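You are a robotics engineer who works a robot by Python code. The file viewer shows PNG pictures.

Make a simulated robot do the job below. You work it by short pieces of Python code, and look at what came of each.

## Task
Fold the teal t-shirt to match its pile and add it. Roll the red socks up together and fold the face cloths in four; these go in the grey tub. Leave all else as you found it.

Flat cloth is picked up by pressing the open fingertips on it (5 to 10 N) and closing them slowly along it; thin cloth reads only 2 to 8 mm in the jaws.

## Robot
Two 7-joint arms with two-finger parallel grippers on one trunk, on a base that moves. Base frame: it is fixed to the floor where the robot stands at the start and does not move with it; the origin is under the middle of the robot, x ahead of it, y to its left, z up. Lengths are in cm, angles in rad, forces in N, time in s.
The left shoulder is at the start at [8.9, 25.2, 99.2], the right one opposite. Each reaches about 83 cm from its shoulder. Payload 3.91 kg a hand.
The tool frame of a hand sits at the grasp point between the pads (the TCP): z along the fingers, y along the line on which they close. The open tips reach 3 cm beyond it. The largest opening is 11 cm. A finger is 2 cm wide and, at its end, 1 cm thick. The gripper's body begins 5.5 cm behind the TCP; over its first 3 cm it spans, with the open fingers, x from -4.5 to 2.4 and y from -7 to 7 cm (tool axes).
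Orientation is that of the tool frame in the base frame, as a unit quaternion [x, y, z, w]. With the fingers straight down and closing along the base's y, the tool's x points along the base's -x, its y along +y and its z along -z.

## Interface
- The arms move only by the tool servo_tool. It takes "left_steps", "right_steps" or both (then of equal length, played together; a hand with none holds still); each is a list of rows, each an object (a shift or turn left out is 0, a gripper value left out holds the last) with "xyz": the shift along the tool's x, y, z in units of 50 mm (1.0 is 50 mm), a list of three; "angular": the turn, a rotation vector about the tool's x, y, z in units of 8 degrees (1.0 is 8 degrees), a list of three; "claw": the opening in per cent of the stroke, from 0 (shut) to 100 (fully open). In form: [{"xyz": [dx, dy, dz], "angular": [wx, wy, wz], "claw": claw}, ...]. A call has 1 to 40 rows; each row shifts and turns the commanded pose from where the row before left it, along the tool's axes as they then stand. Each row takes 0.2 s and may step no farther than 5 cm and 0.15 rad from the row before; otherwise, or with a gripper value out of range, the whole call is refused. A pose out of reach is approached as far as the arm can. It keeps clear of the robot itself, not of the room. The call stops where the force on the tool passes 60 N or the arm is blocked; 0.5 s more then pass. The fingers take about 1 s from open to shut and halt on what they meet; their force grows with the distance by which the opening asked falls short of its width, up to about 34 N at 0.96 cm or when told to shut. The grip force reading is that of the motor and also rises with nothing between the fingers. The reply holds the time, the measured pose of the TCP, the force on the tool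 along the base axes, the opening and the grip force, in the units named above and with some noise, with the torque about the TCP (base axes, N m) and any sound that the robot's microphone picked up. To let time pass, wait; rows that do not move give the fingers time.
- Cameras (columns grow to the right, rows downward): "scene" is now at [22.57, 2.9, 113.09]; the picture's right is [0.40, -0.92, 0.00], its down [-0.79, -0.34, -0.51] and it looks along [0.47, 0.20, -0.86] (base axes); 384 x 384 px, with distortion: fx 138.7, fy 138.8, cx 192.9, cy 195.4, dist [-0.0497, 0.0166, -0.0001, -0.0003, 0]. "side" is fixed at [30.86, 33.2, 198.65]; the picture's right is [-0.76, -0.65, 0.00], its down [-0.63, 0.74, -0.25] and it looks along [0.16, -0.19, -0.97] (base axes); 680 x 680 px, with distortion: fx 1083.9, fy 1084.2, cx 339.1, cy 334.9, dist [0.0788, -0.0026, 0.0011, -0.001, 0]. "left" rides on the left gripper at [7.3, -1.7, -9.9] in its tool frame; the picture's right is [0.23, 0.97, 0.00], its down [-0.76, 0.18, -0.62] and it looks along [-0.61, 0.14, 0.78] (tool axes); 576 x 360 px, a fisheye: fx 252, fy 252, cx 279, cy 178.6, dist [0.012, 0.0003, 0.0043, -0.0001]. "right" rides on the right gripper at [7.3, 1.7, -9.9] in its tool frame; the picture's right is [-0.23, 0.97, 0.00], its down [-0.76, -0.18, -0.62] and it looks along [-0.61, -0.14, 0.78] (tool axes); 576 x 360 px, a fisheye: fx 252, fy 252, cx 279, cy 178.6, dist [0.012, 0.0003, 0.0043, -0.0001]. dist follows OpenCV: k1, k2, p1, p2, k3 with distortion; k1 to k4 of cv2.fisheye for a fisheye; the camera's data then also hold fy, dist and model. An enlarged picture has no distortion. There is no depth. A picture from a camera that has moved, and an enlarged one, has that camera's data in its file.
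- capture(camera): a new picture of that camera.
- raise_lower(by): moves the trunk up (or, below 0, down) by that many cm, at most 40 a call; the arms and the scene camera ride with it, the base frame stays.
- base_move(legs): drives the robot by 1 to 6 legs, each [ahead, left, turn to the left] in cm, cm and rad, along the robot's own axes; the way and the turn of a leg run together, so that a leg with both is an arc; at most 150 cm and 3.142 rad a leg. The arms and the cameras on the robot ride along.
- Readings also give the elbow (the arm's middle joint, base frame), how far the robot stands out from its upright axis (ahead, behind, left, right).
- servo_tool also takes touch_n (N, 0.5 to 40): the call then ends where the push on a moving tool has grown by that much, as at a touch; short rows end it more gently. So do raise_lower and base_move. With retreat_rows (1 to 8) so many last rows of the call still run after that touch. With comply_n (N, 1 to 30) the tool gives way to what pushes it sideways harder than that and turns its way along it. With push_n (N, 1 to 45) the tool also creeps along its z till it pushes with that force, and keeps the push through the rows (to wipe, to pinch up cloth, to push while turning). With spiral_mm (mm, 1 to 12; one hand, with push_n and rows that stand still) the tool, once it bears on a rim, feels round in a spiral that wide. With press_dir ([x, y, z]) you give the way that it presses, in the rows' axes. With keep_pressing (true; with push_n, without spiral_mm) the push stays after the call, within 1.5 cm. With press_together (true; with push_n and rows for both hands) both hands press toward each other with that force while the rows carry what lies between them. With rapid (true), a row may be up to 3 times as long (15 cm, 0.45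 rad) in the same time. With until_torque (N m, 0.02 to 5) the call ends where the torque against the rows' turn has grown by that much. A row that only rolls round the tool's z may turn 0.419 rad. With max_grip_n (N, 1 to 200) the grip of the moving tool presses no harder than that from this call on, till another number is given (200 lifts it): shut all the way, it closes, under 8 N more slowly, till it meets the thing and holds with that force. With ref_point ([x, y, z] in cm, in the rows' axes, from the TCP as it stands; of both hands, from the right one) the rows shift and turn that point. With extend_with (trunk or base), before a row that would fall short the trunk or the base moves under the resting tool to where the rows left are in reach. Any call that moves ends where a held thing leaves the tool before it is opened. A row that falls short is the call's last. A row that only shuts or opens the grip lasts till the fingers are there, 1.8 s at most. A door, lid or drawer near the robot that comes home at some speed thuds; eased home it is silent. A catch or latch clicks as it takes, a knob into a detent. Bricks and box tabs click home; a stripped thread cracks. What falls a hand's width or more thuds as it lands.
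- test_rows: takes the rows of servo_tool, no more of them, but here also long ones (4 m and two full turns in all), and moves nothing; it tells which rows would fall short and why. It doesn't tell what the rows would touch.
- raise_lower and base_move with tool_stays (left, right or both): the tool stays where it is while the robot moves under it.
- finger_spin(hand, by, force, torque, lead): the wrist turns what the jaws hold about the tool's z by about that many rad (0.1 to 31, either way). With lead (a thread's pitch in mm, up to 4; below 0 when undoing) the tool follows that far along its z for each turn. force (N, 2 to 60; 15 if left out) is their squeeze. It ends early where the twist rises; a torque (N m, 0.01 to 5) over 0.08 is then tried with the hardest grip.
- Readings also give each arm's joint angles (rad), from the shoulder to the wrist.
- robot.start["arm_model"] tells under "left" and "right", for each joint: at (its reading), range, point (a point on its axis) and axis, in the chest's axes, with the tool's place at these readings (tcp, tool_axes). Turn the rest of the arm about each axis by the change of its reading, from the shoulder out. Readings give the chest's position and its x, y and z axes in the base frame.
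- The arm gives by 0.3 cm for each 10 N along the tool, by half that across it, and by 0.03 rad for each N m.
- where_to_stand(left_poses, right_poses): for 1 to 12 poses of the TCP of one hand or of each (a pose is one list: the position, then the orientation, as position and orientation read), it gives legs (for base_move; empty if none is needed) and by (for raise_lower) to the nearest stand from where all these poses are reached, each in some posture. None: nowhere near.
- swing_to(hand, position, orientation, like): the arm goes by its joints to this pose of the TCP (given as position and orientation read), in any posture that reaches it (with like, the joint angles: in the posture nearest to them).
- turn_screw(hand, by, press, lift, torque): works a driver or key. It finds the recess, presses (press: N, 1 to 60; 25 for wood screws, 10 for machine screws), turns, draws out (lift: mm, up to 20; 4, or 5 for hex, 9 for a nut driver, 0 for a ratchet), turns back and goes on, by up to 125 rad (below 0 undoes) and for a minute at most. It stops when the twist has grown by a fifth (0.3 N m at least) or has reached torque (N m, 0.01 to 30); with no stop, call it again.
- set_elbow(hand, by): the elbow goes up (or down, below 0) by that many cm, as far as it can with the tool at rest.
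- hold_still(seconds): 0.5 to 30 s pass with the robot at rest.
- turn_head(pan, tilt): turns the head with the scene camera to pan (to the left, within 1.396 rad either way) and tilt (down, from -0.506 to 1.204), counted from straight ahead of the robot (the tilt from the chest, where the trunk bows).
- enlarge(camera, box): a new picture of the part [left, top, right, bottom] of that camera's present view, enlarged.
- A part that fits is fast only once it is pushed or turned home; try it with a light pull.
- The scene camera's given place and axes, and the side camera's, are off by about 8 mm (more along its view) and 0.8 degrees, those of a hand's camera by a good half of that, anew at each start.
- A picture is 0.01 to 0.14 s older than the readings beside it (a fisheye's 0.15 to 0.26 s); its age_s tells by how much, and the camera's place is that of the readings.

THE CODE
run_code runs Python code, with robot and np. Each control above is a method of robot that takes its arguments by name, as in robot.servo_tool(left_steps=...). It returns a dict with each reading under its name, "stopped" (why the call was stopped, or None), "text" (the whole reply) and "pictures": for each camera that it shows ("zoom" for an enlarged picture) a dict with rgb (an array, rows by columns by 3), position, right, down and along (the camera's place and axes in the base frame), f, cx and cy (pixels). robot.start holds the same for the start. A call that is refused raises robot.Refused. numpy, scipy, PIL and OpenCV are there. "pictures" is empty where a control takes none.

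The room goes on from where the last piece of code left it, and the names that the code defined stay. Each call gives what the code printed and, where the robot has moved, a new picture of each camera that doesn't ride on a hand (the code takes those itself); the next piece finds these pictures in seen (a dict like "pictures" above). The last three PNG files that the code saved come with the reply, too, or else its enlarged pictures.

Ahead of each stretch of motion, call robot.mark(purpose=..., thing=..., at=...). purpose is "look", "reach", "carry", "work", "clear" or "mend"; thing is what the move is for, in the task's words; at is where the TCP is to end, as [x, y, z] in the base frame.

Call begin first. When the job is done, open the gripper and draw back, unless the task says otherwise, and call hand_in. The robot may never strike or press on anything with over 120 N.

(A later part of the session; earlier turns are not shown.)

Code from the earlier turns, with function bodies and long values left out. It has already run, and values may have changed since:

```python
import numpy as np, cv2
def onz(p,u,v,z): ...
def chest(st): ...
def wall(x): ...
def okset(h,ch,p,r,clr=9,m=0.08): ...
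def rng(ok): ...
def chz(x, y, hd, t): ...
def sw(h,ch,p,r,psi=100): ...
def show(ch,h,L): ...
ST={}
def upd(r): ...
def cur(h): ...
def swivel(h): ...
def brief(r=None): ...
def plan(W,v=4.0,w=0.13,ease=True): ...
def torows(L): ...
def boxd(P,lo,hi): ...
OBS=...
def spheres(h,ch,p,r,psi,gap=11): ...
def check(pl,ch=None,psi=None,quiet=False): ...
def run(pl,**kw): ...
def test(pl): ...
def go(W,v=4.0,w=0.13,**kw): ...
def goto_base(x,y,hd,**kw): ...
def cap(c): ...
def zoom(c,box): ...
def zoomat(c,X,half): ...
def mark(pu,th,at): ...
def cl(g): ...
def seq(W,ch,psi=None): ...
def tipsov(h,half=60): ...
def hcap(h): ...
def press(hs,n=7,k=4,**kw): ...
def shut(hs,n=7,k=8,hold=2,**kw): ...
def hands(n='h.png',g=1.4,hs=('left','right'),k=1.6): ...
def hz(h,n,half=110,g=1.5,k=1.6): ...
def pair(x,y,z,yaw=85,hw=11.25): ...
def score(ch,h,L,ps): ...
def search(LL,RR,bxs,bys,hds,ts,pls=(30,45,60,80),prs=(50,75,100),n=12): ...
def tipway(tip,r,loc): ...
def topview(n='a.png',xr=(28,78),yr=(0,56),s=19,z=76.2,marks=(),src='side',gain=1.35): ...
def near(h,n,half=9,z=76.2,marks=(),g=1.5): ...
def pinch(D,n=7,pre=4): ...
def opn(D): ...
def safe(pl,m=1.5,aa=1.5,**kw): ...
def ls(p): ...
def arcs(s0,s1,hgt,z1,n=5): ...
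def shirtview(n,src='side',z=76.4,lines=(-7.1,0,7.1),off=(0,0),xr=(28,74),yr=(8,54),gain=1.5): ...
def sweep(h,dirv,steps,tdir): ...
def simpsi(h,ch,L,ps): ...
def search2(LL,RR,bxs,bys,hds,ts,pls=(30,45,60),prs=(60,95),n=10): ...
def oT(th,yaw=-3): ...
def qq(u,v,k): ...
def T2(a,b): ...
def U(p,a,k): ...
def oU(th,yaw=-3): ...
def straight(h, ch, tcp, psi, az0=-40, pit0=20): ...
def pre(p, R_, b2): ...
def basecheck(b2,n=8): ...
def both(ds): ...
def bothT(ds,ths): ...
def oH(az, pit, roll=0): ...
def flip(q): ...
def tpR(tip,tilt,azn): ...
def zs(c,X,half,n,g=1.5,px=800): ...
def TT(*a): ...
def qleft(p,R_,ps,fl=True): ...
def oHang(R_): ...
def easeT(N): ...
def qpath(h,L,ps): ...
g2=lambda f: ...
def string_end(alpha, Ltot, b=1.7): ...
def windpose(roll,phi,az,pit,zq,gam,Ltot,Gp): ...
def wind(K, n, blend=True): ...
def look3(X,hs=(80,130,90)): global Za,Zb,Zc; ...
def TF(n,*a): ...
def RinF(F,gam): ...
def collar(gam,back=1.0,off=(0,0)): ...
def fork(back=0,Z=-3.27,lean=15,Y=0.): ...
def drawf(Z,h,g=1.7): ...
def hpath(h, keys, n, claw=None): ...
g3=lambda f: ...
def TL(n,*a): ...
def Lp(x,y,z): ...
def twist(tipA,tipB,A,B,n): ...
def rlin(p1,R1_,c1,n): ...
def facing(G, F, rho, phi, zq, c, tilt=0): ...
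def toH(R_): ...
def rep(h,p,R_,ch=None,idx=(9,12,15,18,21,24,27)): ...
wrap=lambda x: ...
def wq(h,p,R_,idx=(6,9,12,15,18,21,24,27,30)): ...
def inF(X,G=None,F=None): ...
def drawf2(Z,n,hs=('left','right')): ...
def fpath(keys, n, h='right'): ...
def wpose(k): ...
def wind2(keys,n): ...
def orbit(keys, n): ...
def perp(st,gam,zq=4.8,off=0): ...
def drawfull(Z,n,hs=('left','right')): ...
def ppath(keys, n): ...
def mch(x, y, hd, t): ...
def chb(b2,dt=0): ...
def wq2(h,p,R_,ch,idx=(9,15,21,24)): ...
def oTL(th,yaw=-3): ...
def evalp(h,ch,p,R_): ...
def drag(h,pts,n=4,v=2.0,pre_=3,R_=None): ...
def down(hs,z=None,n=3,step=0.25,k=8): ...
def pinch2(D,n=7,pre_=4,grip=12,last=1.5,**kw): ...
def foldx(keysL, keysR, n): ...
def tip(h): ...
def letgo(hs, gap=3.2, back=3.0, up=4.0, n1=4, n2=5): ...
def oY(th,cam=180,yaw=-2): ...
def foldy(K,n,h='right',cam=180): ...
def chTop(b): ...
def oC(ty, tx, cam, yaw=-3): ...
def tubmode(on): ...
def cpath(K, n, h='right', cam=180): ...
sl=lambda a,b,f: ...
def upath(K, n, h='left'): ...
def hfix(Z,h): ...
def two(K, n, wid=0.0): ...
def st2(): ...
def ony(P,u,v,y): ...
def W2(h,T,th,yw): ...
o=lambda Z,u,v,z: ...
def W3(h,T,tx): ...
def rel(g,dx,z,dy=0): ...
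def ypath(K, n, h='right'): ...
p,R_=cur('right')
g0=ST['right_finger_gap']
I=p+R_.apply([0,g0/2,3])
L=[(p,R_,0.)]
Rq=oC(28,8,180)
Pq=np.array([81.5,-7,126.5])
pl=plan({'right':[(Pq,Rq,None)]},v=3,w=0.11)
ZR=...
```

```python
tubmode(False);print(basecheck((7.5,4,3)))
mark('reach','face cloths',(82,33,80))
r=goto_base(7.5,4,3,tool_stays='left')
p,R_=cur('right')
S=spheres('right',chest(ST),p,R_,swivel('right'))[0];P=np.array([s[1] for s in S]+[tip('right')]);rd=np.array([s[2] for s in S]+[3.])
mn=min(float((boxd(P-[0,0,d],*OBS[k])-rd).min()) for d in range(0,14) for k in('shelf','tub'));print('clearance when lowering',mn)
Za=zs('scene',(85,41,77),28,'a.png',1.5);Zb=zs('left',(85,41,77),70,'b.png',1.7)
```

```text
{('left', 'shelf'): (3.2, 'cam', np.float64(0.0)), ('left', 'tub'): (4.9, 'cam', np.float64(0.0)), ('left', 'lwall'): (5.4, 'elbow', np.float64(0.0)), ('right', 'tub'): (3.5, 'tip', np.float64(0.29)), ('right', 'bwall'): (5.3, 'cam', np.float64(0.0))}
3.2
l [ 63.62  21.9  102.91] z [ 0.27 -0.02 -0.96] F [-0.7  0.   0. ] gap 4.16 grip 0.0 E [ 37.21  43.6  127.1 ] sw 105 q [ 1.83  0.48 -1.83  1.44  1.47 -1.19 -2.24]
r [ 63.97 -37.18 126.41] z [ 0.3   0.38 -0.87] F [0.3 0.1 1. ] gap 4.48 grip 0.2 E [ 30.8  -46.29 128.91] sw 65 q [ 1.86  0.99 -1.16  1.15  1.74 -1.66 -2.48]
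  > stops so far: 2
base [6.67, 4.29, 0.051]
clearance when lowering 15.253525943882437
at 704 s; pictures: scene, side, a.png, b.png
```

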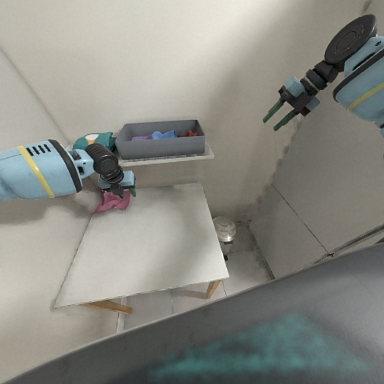

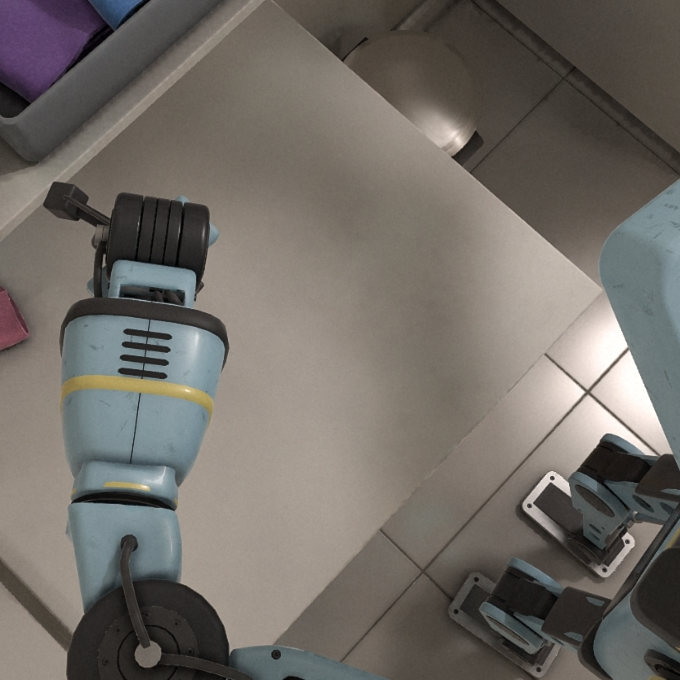

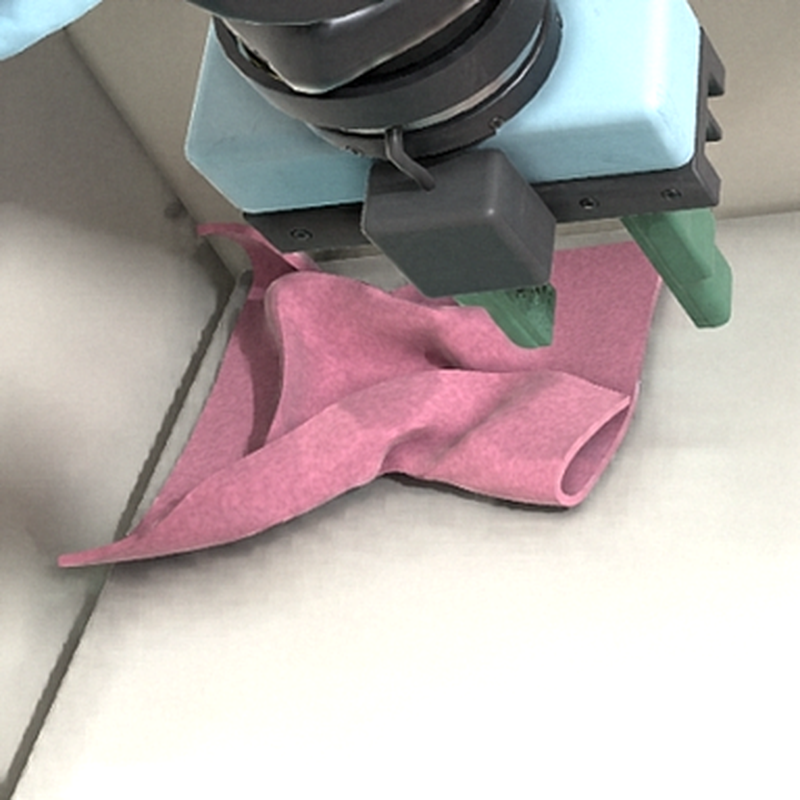

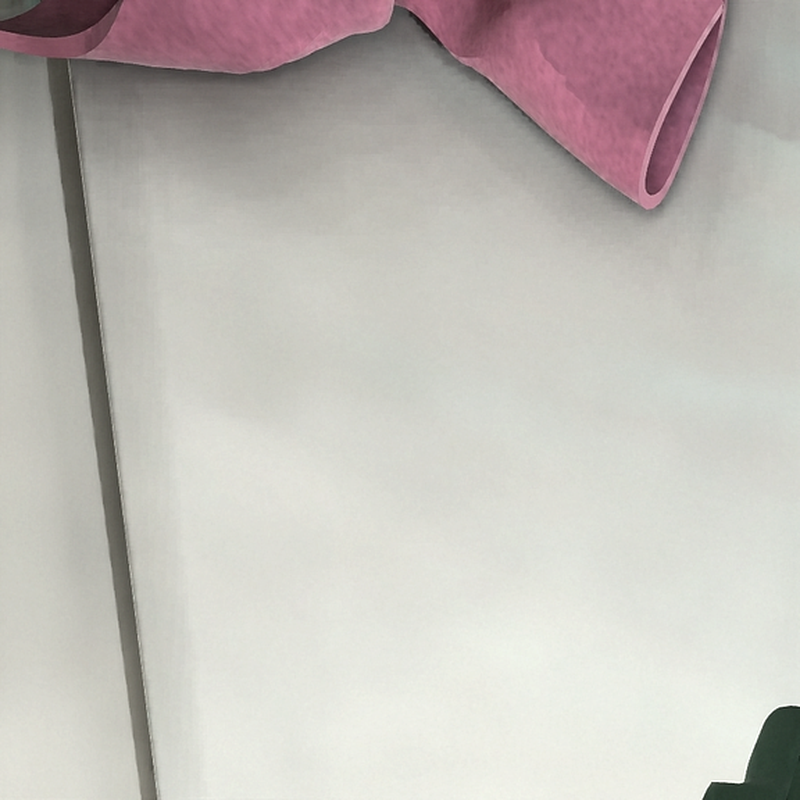

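```python
p,R_=cur('left');S=spheres('left',chest(ST),p,R_,swivel('left'))[0];P=np.array([s[1] for s in S]);rd=np.array([s[2] for s in S])
mn=min(float((boxd(P-[0,0,d],*OBS[k])-rd).min()) for d in range(0,14) for k in('shelf','tub'));print('left clearance when lowering',mn)
print('tube end',TT((Za,(572,503)),(Zb,(650,208))),'flap corner',TT((Za,(628,397)),(Zb,(722,3))))
if mn>2:
    r=upd(robot.raise_lower(by=-13));brief(r)
    Za=zs('scene',(85,41,77),30,'a.png',1.5);Zb=zs('left',(85,41,77),90,'b.png',1.7)
```

```text
left clearance when lowering 1.9770377376052095
[77.77 33.06 76.4 ] [0.0, 0.0]
[83.37 31.01 76.92] [0.14, 0.14]
tube end [77.77 33.06 76.4 ] flap corner [83.37 31.01 76.92]
at 704 s; pictures: none, as the robot has not moved
```

```python
r=upd(robot.raise_lower(by=-13,touch_n=10));brief(r)
Za=zs('scene',(85,41,77),30,'a.png',1.5);Zb=zs('left',(85,41,77),90,'b.png',1.7)
```

```text
l [63.6  21.88 89.97] z [ 0.27 -0.02 -0.96] F [-0.7  0.1 -0.1] gap 4.16 grip 0.0 E [ 40.49  46.79 103.81] sw 75 q [ 1.8   0.58 -1.28  1.71  1.14 -1.58 -2.17]
r [ 63.88 -37.2  113.45] z [ 0.3   0.38 -0.87] F [0.2 0.2 0.8] gap 4.48 grip 0.1 E [ 36.2  -46.42 108.41] sw 40 q [ 1.81  0.98 -0.47  1.41  1.5  -1.96 -2.35]
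  > stops so far: 2
at 712 s; pictures: scene, side, a.png, b.png
```

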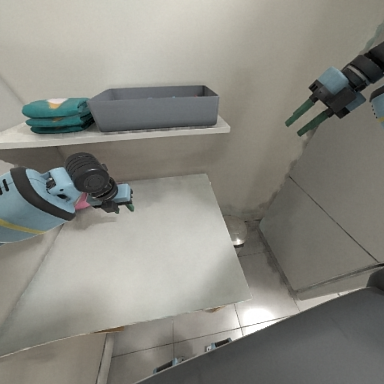

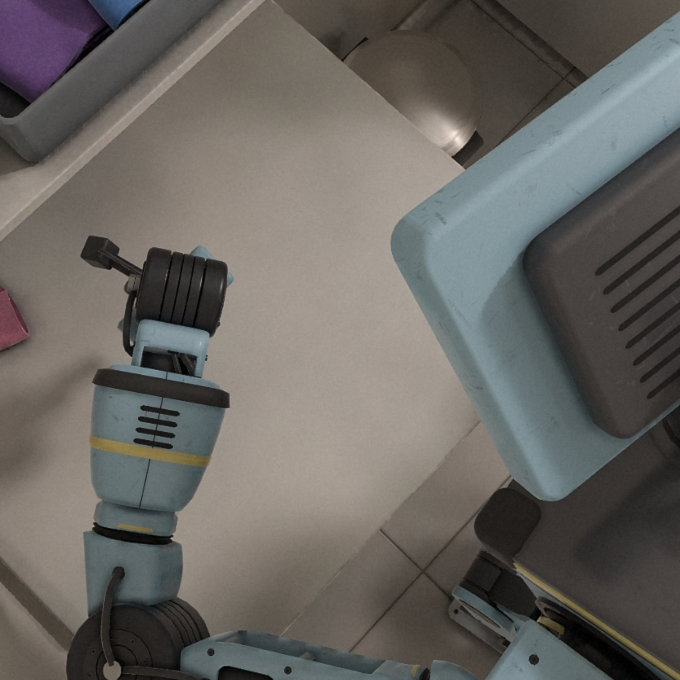

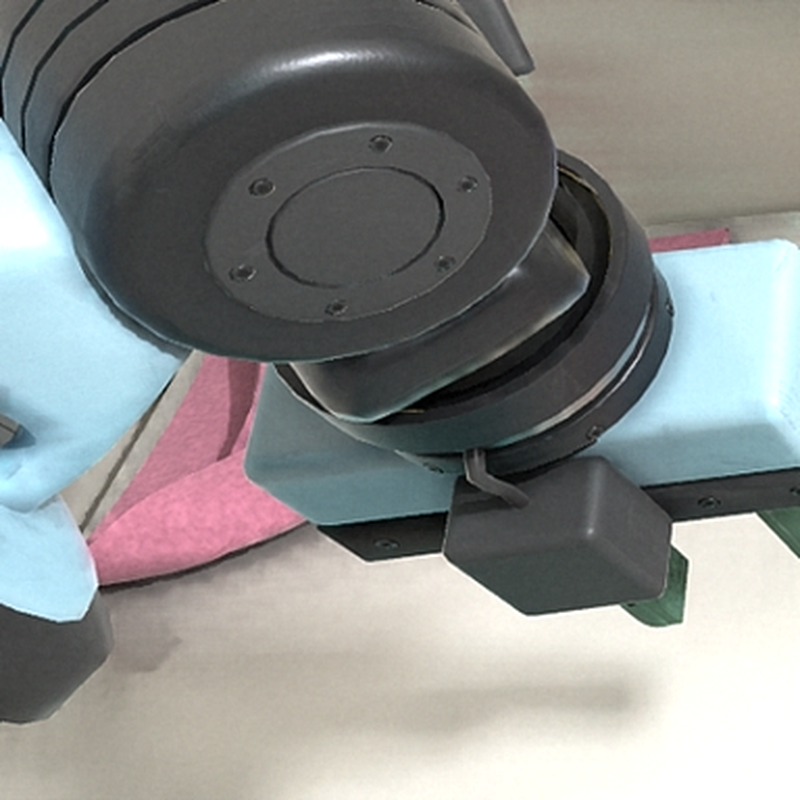

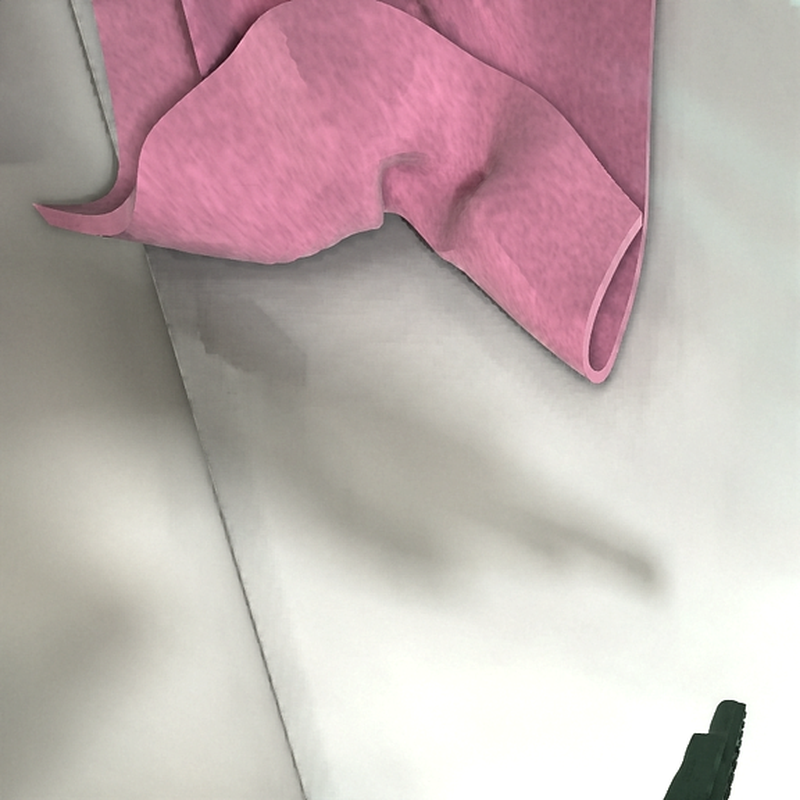

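```python
RL=oC(9,28,180,-9);PLh=np.array([79.8,33.4,80.3])-RL.apply([0,0,3]);R0_=cur('left')[1]
pl=plan({'left':[((71,23,85),sl(R0_,RL,0.6),None),((77,27.5,83.3),RL,None),(PLh,RL,cl(5))],
         'right':[((64,-33,106),sl(cur('right')[1],oT(28),0.4),None),((63.5,-29,98),sl(cur('right')[1],oT(28),0.75),None),((63,-26,92),oT(28),cl(4))]},v=3.2,w=0.125)
print(qpath('left',pl['left'],85)[::2,7:].round(1))
if safe(pl,psi={'left':85,'right':60}):
    mark('reach','face cloths',PLh);run(pl)
    Zb=zs('left',(85,38,77),150,'b.png',1.8)
```

```text
[[ 40.8  47.4 107.6]
 [ 41.4  46.2 106.4]
 [ 42.   44.7 105.1]
 [ 42.5  43.3 104.3]
 [ 42.5  43.  103.8]
 [ 41.9  44.2 103.8]]
left rows 11 margin (np.float64(0.4), 11, array([ 1.83,  0.51, -1.47,  1.1 ,  1.02, -1.08, -2.6 ])) out of reach [] {'shelf': (3.5, 'wrist', 10), 'lwall': (1.7, 'elbow', 0)}
right rows 11 margin (np.float64(0.25), 0, array([ 2.06,  1.12, -0.92,  1.41,  1.73, -1.76, -2.36])) out of reach [] {}
arm-arm (np.float64(44.6), 'wrist', 'body', 7)
l [78.36 33.21 82.93] z [ 0.48  0.08 -0.87] F [-0.6 -0.2  0. ] gap 4.97 grip 0.0 E [ 41.29  44.51 102.1 ] sw 80 q [ 1.76  0.5  -1.33  1.1   0.94 -1.13 -2.65]
r [ 63.06 -25.95  91.97] z [ 0.47 -0.02 -0.88] F [0.2 0.3 0.7] gap 4.16 grip 0.0 E [ 33.29 -46.09  99.11] sw 65 q [ 1.36  0.97 -0.73  2.01  0.91 -1.6  -0.71]
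  > left joints allow a turn about the tool's z of: [0.349, -6.283]
  > right joints allow a turn about the tool's z of: [4.189, -2.443]
  > stops so far: 2
at 715 s; pictures: scene, side, b.png
```

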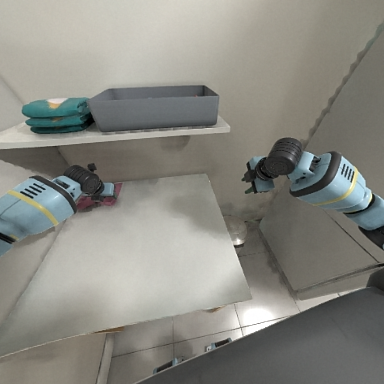

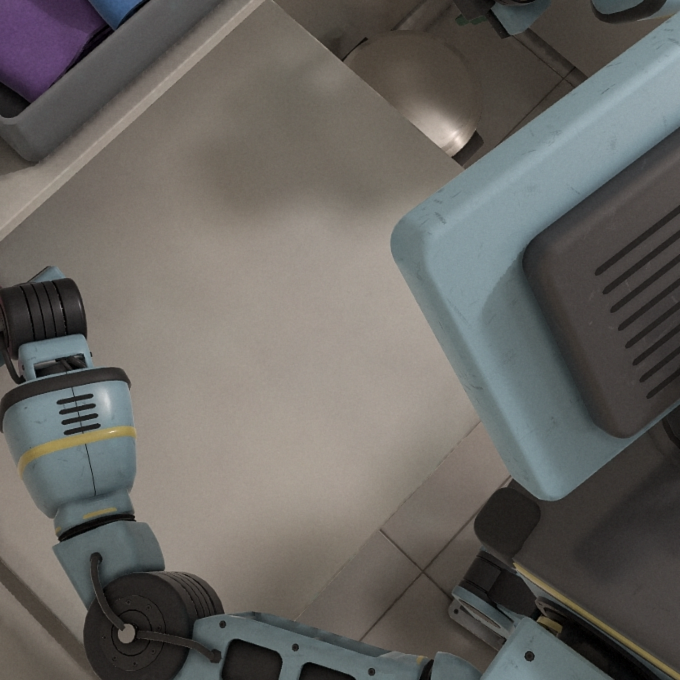

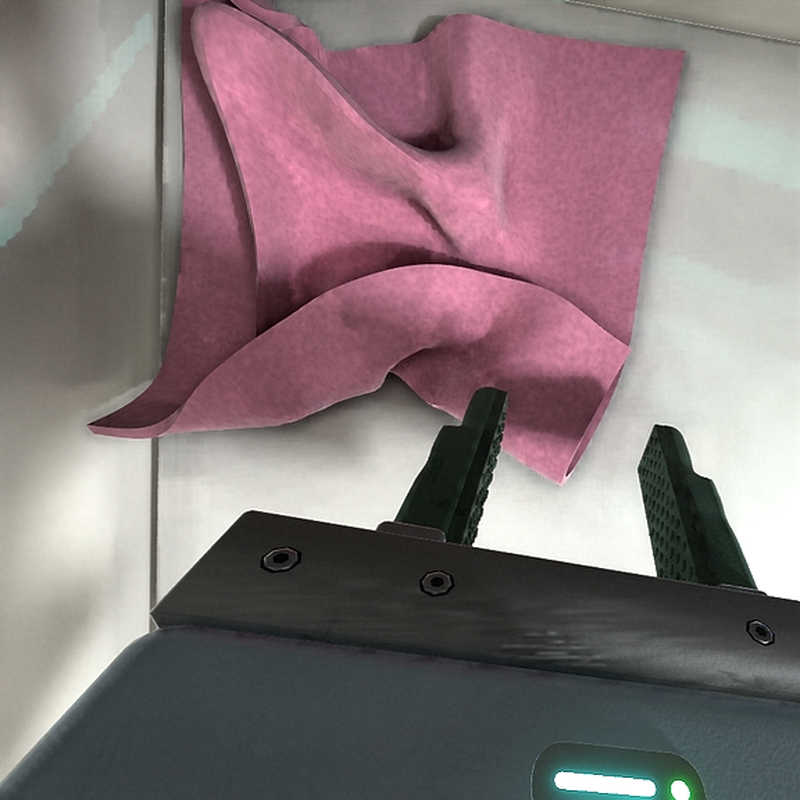

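```python
print(o(Zb,563,485,77),o(Zb,605,425,76.3),o(Zb,628,347,76.9),o(Zb,503,455,77),o(Zb,685,50,76.3))
T=np.array([81.3,33.5,77.0]);P=T-RL.apply([0,0,3])
pl=plan({'left':[(P+[-0.3,0,1.2],RL,None),(P,None,None)]},v=[1.2,0.5])
mark('reach','face cloths',P);r=run(pl,touch_n=4)
Zb=zs('left',(82,34,77),110,'b.png',2.0);print(tip('left'))
```

```text
[77.7 33.8 77. ] [80.4 32.3 76.3] [83.6 31.8 76.9] [78.7 36.4 77. ] [94.5 31.  76.3]
l [79.89 33.26 79.59] z [ 0.48  0.09 -0.87] F [-0.7  0.   0.1] gap 4.97 grip 0.0 E [ 42.1  42.  100.8] sw 75 q [ 1.73  0.42 -1.33  0.93  0.93 -1.04 -2.71]
r [ 63.04 -25.95  92.01] z [ 0.47 -0.02 -0.88] F [0.1 0.3 0.9] gap 4.16 grip 0.0 E [ 33.29 -46.09  99.11] sw 65 q [ 1.36  0.97 -0.73  2.01  0.91 -1.6  -0.72]
  > left joints allow a turn about the tool's z of: [0.349, -6.283]
  > stops so far: 2
[81.33 33.52 76.97]
at 717 s; pictures: scene, side, b.png
```

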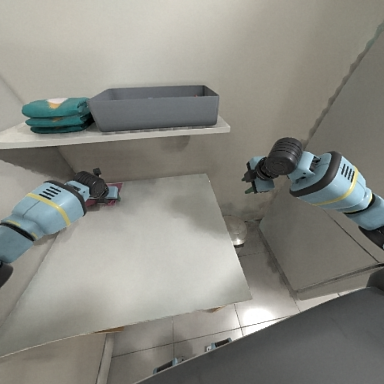

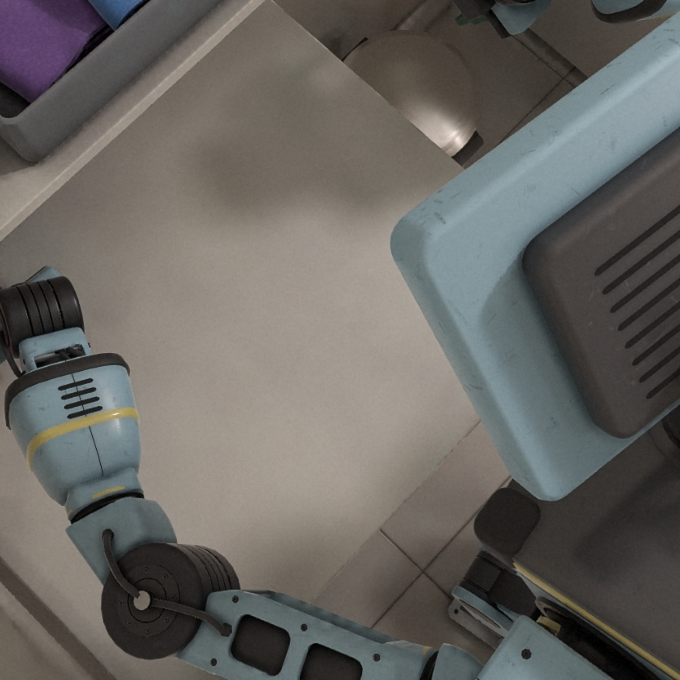

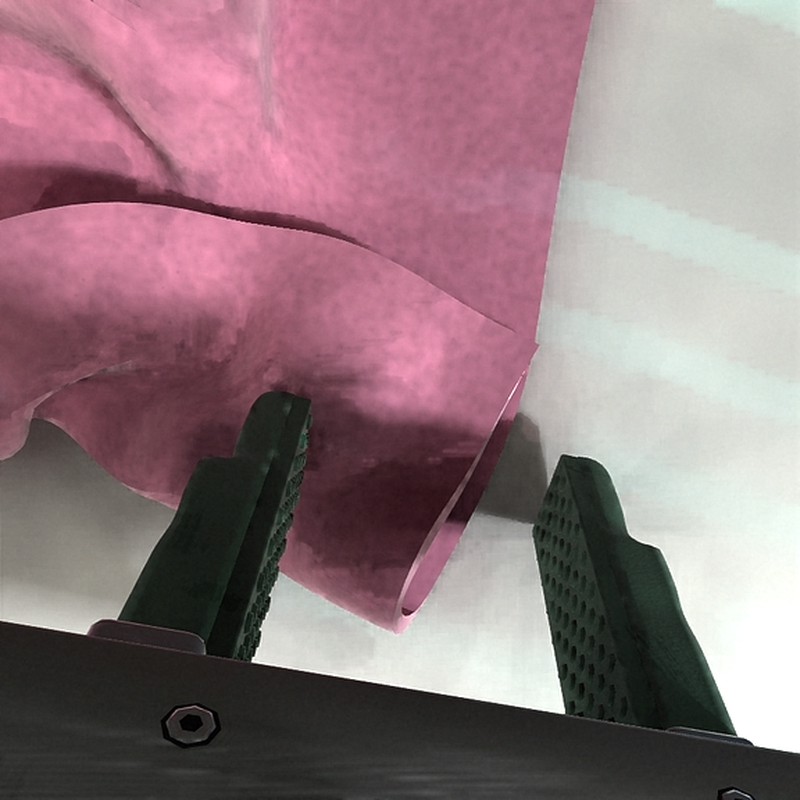

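```python
pd=[float(a) for a in cur('left')[1].inv().apply([0,0,-1])]
mark('work','face cloths',cur('left')[0]);r=pinch2({'left':-1},n=6,pre_=3,grip=24,last=2.0,press_dir=pd)
Zb=zs('left',(82,35,77),110,'b.png',2.0);print(tip('left'))
```

```text
l [80.04 34.98 79.34] z [ 0.49  0.09 -0.87] F [-0.4 -1.2  5.1] gap 0.62 grip 30.4 E [ 41.81  42.62 100.71] sw 80 q [ 1.72  0.44 -1.32  0.91  0.94 -1.02 -2.75]
r [ 63.01 -25.96  92.01] z [ 0.47 -0.02 -0.88] F [0.3 0.1 0.7] gap 4.16 grip 0.0 E [ 33.29 -46.09  99.11] sw 65 q [ 1.36  0.97 -0.73  2.01  0.91 -1.6  -0.72]
  > left joints allow a turn about the tool's z of: [0.349, -6.283]
  > stops so far: 2
[81.5  35.24 76.73]
at 720 s; pictures: scene, side, b.png
```

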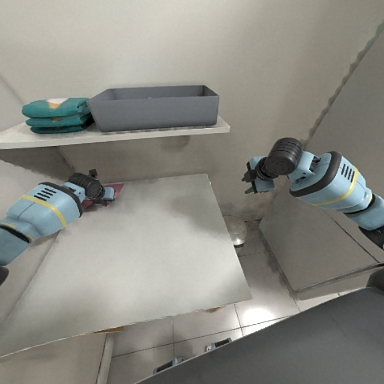

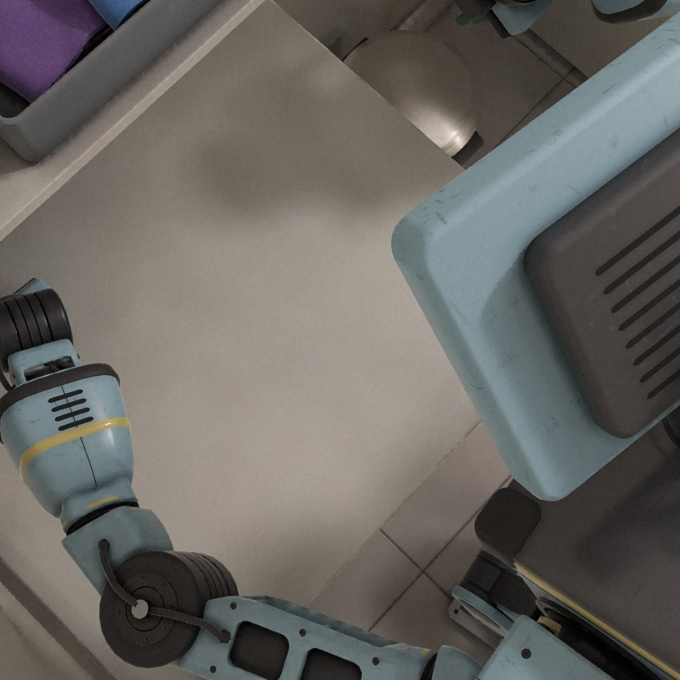

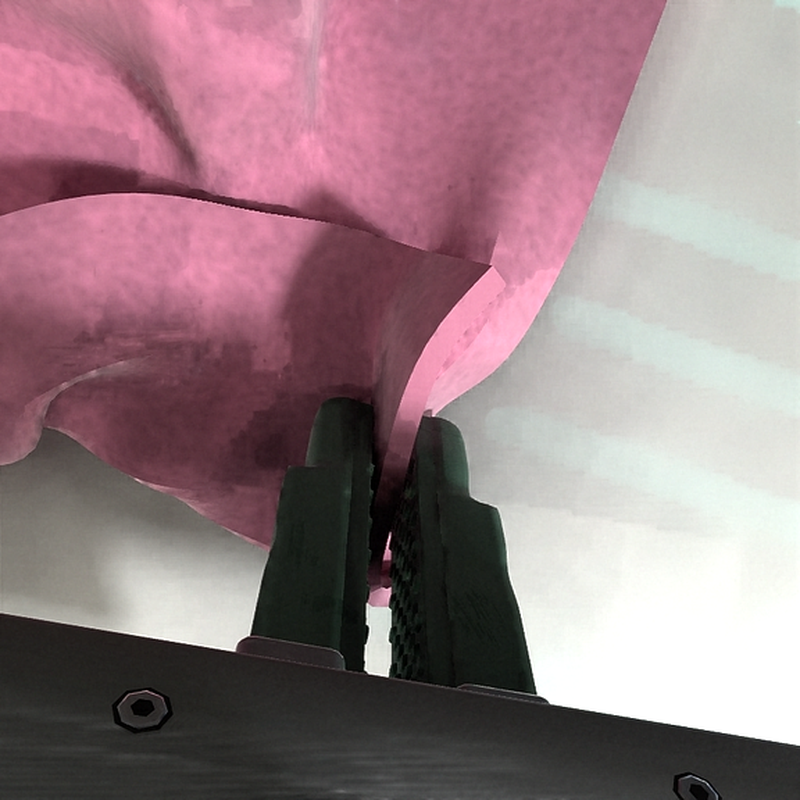

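```python
def WC(T,ty,tx,yw): R_=oC(ty,tx,180,yw);return (np.array(T,float)-R_.apply([0,0,3]),R_,None)
pl=plan({'left':[WC((79.5,32,80),10,31,-9),WC((75,22,82),12,32,-9),WC((68,8,85),12,30,-9)]},v=2.4,w=0.08)
print(qpath('left',pl['left'],85)[::3].round(1))
if safe(pl,psi={'left':85,'right':65}):
    mark('carry','face cloths',pl['left'][-1][0]);run(pl)
    Z1=zs('side',(72,20,77),150,'a.png',1.6);Zc=zs('scene',(74,19,77),50,'c.png',1.4);hands('h.png',hs=('left',))
```

```text
[[  1.8   0.4  -1.5   0.9   1.   -1.   -2.7  42.1  42.8 102.1]
 [  1.8   0.5  -1.5   1.2   0.9  -1.1  -2.5  41.3  45.  103.2]
 [  1.8   0.5  -1.5   1.4   0.8  -1.2  -2.3  42.1  43.6 103.6]
 [  1.9   0.4  -1.5   1.5   0.8  -1.3  -2.1  43.3  40.9 104. ]
 [  1.9   0.3  -1.6   1.5   0.8  -1.4  -2.   44.6  37.4 104.7]
 [  1.9   0.2  -1.6   1.5   0.8  -1.5  -1.9  45.3  33.8 105.4]]
left rows 15 margin (np.float64(0.29), 0, array([ 1.78,  0.45, -1.47,  0.91,  1.04, -0.97, -2.71])) out of reach [] {'shelf': (4.9, 'wrist', 3), 'lwall': (4.1, 'elbow', 3)}
arm-arm (np.float64(19.2), 'wrist', 'wrist', 15)
l [66.56  7.72 87.23] z [ 0.52  0.13 -0.85] F [-0.5  0.3 -0.3] gap 0.62 grip 30.0 E [ 44.38  33.41 100.99] sw 70 q [ 1.76  0.15 -1.39  1.5   0.69 -1.62 -2.04]
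r [ 63.04 -25.93  92.01] z [ 0.47 -0.02 -0.88] F [0.2 0.3 0.8] gap 4.16 grip 0.0 E [ 33.29 -46.09  99.11] sw 65 q [ 1.36  0.97 -0.73  2.01  0.91 -1.6  -0.72]
  > left joints allow a turn about the tool's z of: [1.222, -3.84]
  > stops so far: 2
at 723 s; pictures: scene, side, a.png, c.png, h.png
```

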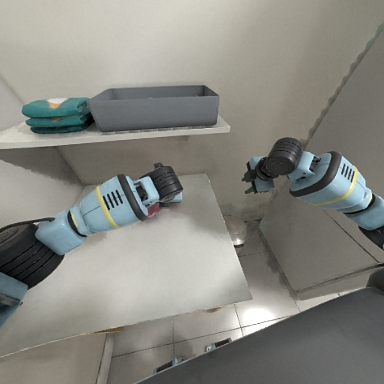

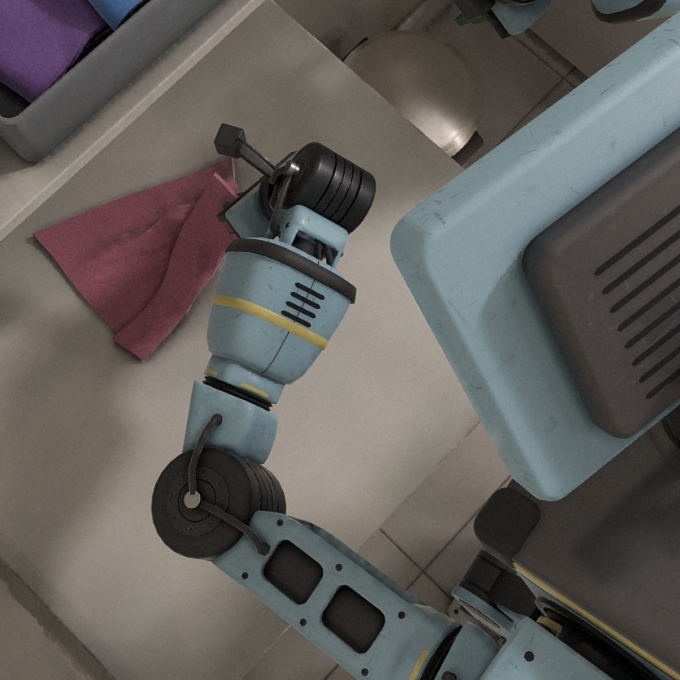

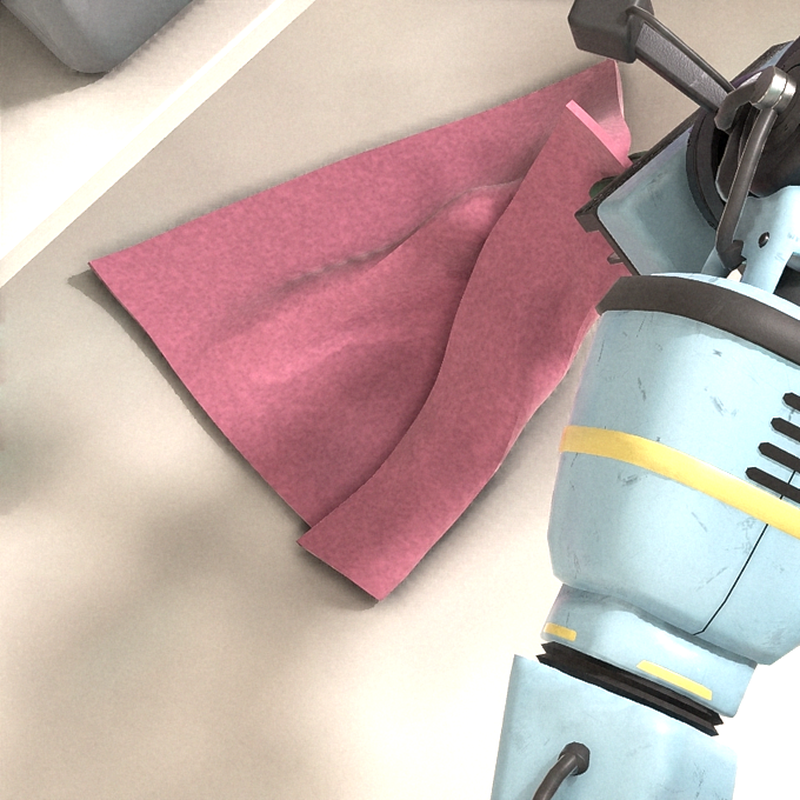

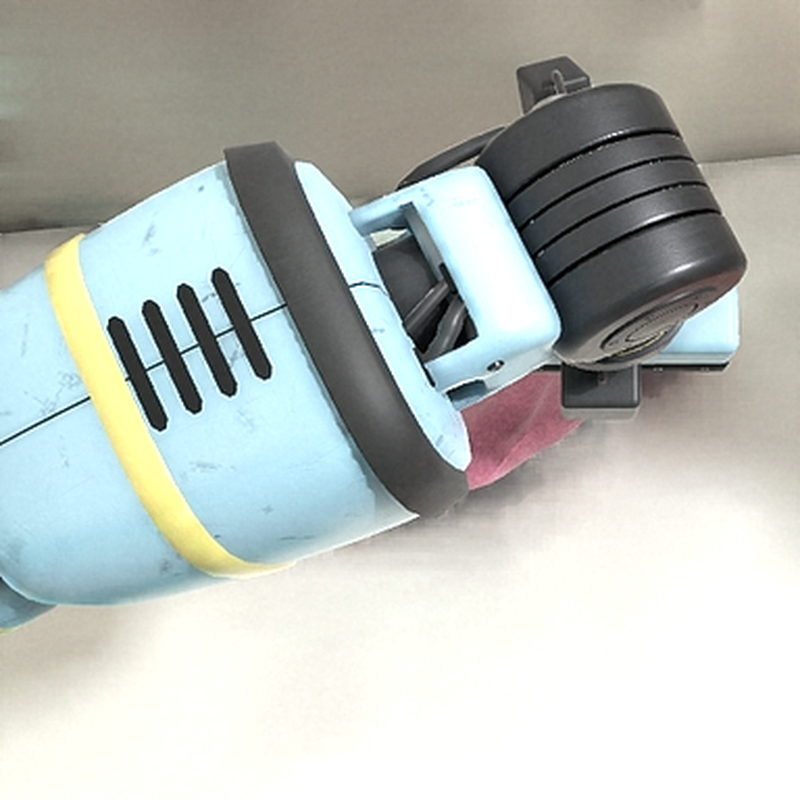

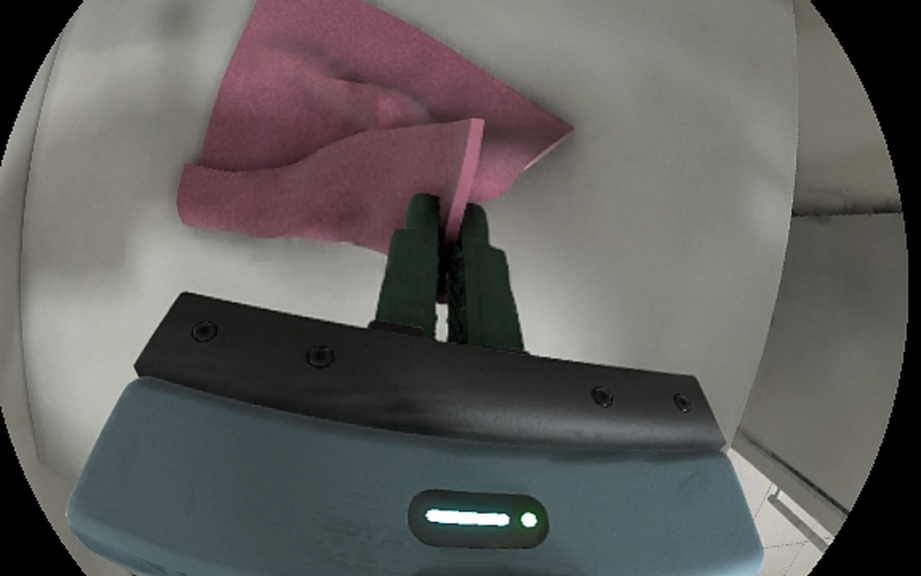

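```python
print('FL',o(Z1,90,265,76.4),'FR',o(Z1,615,60,76.4),'NL',o(Z1,380,598,77))
pl=plan({'left':[WC((57.5,1.5,82),8,26,-14),WC((47.5,-2,78.2),4,22,-20)]},v=2.2,w=0.08)
print(qpath('left',pl['left'],85)[::3].round(1))
if safe(pl,psi={'left':85,'right':65}):
    mark('carry','face cloths',pl['left'][-1][0]);run(pl)
    Z1=zs('side',(60,3,77),150,'a.png',1.6);Zc=zs('scene',(58,3,77),60,'c.png',1.4);hands('h.png',hs=('left',))
```

```text
FL [86.5 23.7 76.4] FR [75.3  1.2 76.4] NL [66.1 26.5 77. ]
[[  1.9   0.2  -1.6   1.5   0.8  -1.5  -1.9  45.3  33.9 105.2]
 [  1.9   0.1  -1.6   1.6   0.9  -1.5  -1.8  45.4  32.9 104.8]
 [  1.9   0.1  -1.6   1.7   0.9  -1.6  -1.8  45.3  31.7 104.1]
 [  1.9   0.1  -1.7   1.8   0.9  -1.6  -1.7  45.2  30.5 103.2]
 [  1.8   0.   -1.7   1.9   0.9  -1.5  -1.6  44.9  29.5 102.2]]
left rows 12 margin (np.float64(0.44), 12, array([ 1.83,  0.04, -1.75,  1.9 ,  0.88, -1.53, -1.6 ])) out of reach [] {}
arm-arm (np.float64(16.0), 'body', 'body', 7)
l [46.42 -1.82 81.06] z [ 0.37 -0.06 -0.93] F [-0.2  0.2 -0.2] gap 0.62 grip 21.7 E [41.88 29.8  94.68] sw 65 q [ 1.57  0.05 -1.52  1.9   0.7  -1.74 -1.8 ]
r [ 63.04 -25.94  92.01] z [ 0.47 -0.02 -0.88] F [0.1 0.3 1.1] gap 4.16 grip 0.0 E [ 33.29 -46.09  99.11] sw 65 q [ 1.36  0.97 -0.73  2.01  0.91 -1.61 -0.72]
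  > left joints allow a turn about the tool's z of: [1.571, -2.793]
  > stops so far: 2
at 726 s; pictures: scene, side, a.png, c.png, h.png
```

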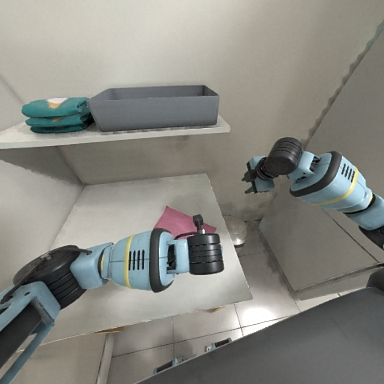

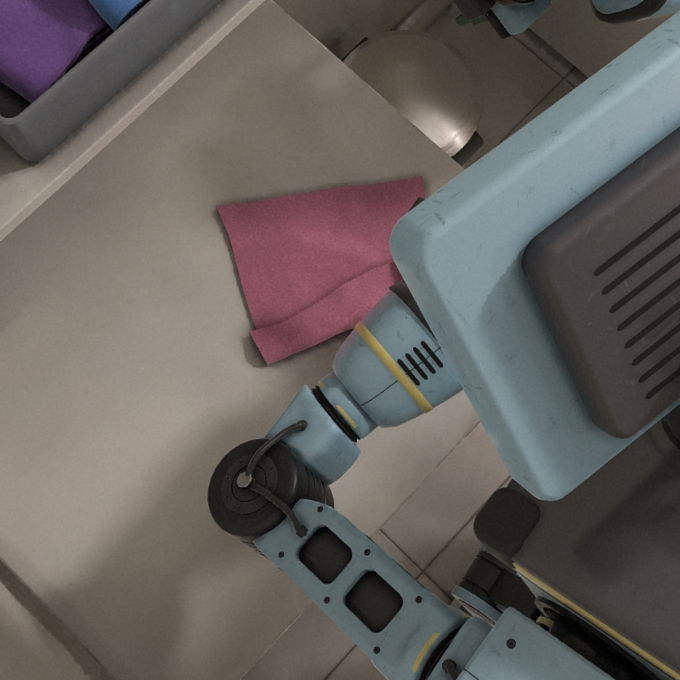

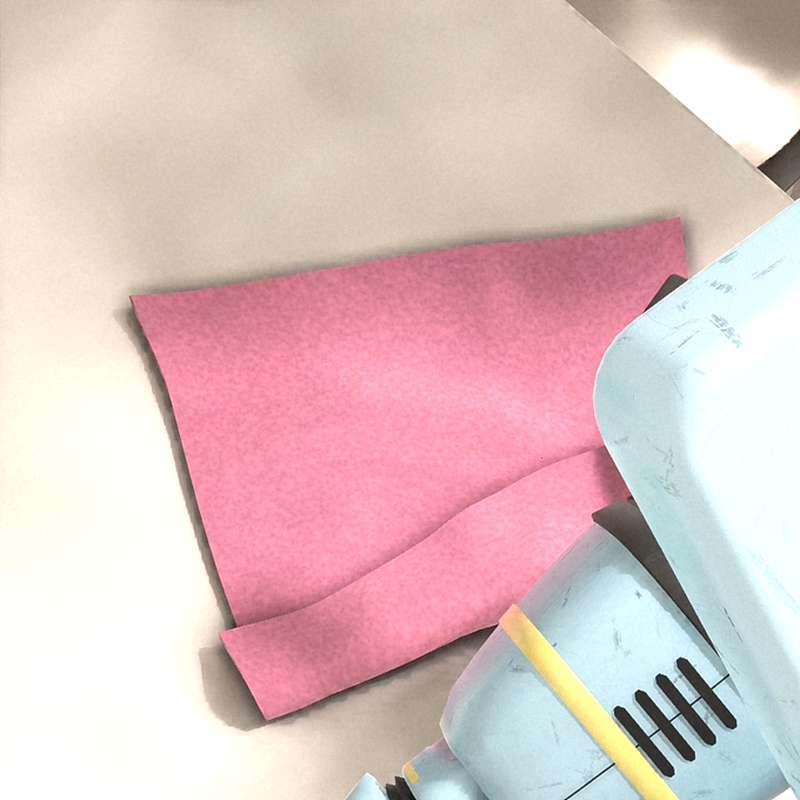

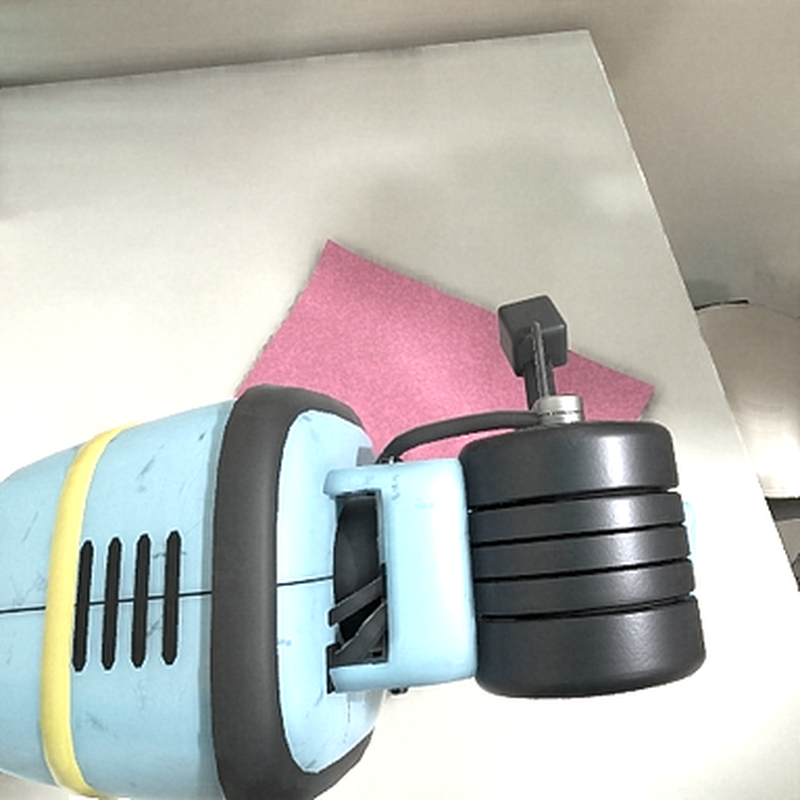

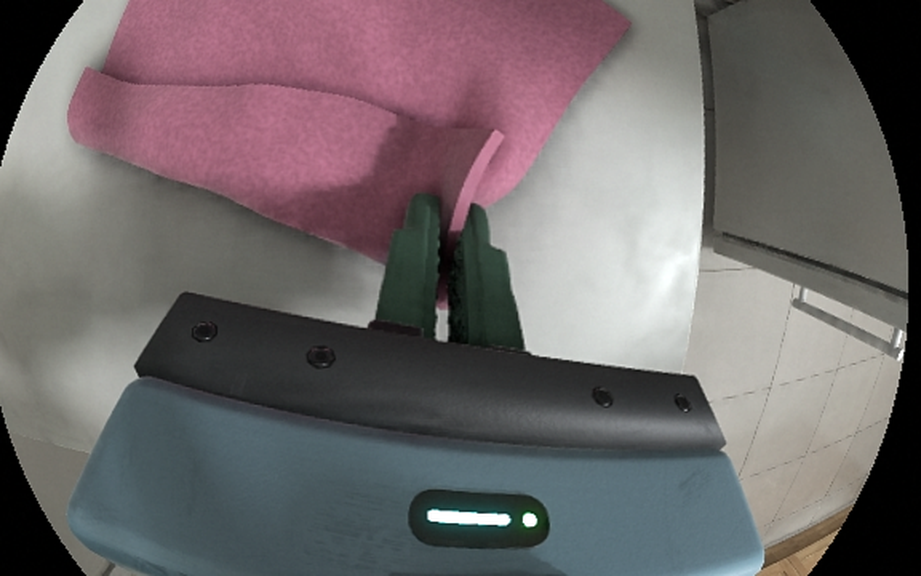

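```python
k=Z1['k'];FL=onz(Z1,131/k,295/k,76.6);FR=onz(Z1,680/k,217/k,76.4);print(FL,FR,np.linalg.norm(FL-FR))
sL=onz(Z1,165/k,385/k,76.4)-FL;sR=onz(Z1,686/k,275/k,76.4)-FR
e=(FL-FR);e[2]=0;e/=np.linalg.norm(e);nx=np.array([e[1],-e[0],0]);yw=np.degrees(np.arctan2(nx[1],nx[0]));print('yaw',yw,'sides',np.degrees(np.arctan2(-sL[1],-sL[0])),np.degrees(np.arctan2(-sR[1],-sR[0])))
ch=chest(ST)
for dx in(0,-2.5):
  for tx in(4,10):
    TLq=FL-[0.35-dx,-0.3,0]-1.2*nx-1.5*e;TLq[2]=78.5;R_=oC(-10,tx,180,yw);wq2('left',(TLq-R_.apply([0,0,3])).round(1),R_,ch,idx=(15,))
TRq=FR-[0.35,0.6,0]-1.2*nx+1.5*e;TRq[2]=78;R_=oC(10,4,180,yw);wq2('right',(TRq-R_.apply([0,0,3])).round(1),R_,ch,idx=(15,))
```

```text
[72.53  7.01 76.6 ] [ 56.24 -11.95  76.4 ] 24.998268084670485
yaw -40.68730963100389 sides -28.487912565054266 -45.05678651540245
left [70.5  7.5 81.4] maxEy 26.0
   psi 75 [ 1.84 -0.06 -1.39  0.61  1.45 -1.43  3.02] E [ 45.  26. 104.] {'shelf': 2.0, 'tub': 5.5, 'lwall': 22.6, 'table': 9.8}
left [70.2  7.7 81.4] maxEy 31.0
   psi 75 [ 1.81  0.06 -1.39  0.85  1.43 -1.34  3.11] E [ 45.  30. 102.] {'shelf': 2.6, 'tub': 6.4, 'lwall': 18.4, 'table': 9.5}
left [68.   7.5 81.4] maxEy 30.0
   psi 75 [ 1.81  0.05 -1.39  0.88  1.43 -1.44 -3.11] E [ 45.  30. 102.] {'shelf': 2.6, 'tub': 6.4, 'lwall': 18.9, 'table': 9.8}
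left [67.7  7.7 81.4] maxEy 33.0
   psi 75 [ 1.78  0.14 -1.39  1.05  1.4  -1.35 -3.05] E [ 45.  33. 102.] {'shelf': 3.6, 'tub': 7.6, 'lwall': 15.8, 'table': 9.5}
right [ 55.5 -10.9  80.9] maxEy 9.0
   psi 75 [ 1.54  0.76 -1.28  2.    1.06 -1.5  -1.22] E [ 39. -40.  98.] {'shelf': 14.6, 'tub': 18.3, 'lwall': 58.9, 'table': 9.3}
at 726 s; pictures: none, as the robot has not moved
```

```python
ywL,ywR=-26,-43
def ax(y): a=np.radians(y);return np.array([np.cos(a),np.sin(a),0]),np.array([-np.sin(a),np.cos(a),0])
nL,eL=ax(ywL);nR,eR=ax(ywR)
RL=oC(-10,9,180,ywL);RR=oC(10,9,180,ywR)
TLq=FL-[0.35,-0.3,0]-1.1*nL-1.5*eL;TLq[2]=78.4;TRq=FR-[0.35,0.6,0]-1.1*nR+1.5*eR;TRq[2]=78.6
p,R0_=cur('left');yv=R0_.apply([0,1,0]);yv*=-np.sign(yv[1]);R1_=cur('right')[1];pr=cur('right')[0]
pl=plan({'left':[(p+yv*1.3+[0,0,0.4],None,cl(3.2)),(p+yv*1.7+[0,0,3.5],None,cl(4)),((57,4,84.5),sl(R0_,RL,0.5),None),(TLq-RL.apply([0,0,3])+[-4,0,0.8],sl(R0_,RL,0.9),None),(TLq-RL.apply([0,0,3]),RL,cl(4))],
         'right':[(pr+[0,0,-0.3],sl(R1_,RR,0.1),None),(pr+[-0.5,0.5,-1],sl(R1_,RR,0.25),None),((60,-22,88.5),sl(R1_,RR,0.6),None),((56.5,-15,84),sl(R1_,RR,0.88),None),(TRq-RR.apply([0,0,3]),RR,cl(4))]},v=[0.7,1.6,3,3,2],w=0.12)
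print(qpath('left',pl['left'],85)[-1].round(2),qpath('right',pl['right'],75)[-1].round(2))
if safe(pl,psi={'left':85,'right':75}):
    mark('reach','face cloths',pl['left'][-1][0]);run(pl)
    ZL=zs('left',TLq-[0,0,2],110,'b.png',1.5);ZR=zs('right',TRq-[0,0,2],110,'c.png',1.4)
```

```text
[  1.87   0.07  -1.55   0.89   1.53  -1.24  -2.86  45.43  30.59 104.18] [  1.56   0.74  -1.3    2.04   0.98  -1.57  -1.13  39.56 -39.79  98.51]
left rows 16 margin (np.float64(0.14), 16, array([ 1.87,  0.07, -1.55,  0.89,  1.53, -1.24, -2.86])) out of reach [] {'shelf': (2.8, 'wrist', 16)}
right rows 16 margin (np.float64(0.43), 12, array([ 1.53,  0.9 , -1.16,  2.08,  1.02, -1.56, -1.12])) out of reach [] {}
arm-arm (np.float64(11.1), 'body', 'body', 16)
l [70.33  7.05 81.4 ] z [ 0.07 -0.23 -0.97] F [-1.   0.4 -0.2] gap 4.05 grip 0.2 E [ 44.4   29.91 100.41] sw 65 q [ 1.72  0.04 -1.21  0.89  1.21 -1.4  -2.89]
r [ 55.45 -10.62  81.56] z [ 0.23  0.02 -0.97] F [0.3 0.1 0.6] gap 4.16 grip 0.0 E [ 37.99 -38.31  94.11] sw 65 q [ 1.37  0.68 -1.07  2.04  0.88 -1.7  -1.23]
  > left joints allow a turn about the tool's z of: [0.0, -6.283]
  > right joints allow a turn about the tool's z of: [4.538, -1.92]
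  > stops so far: 2
at 730 s; pictures: scene, side, b.png, c.png
```

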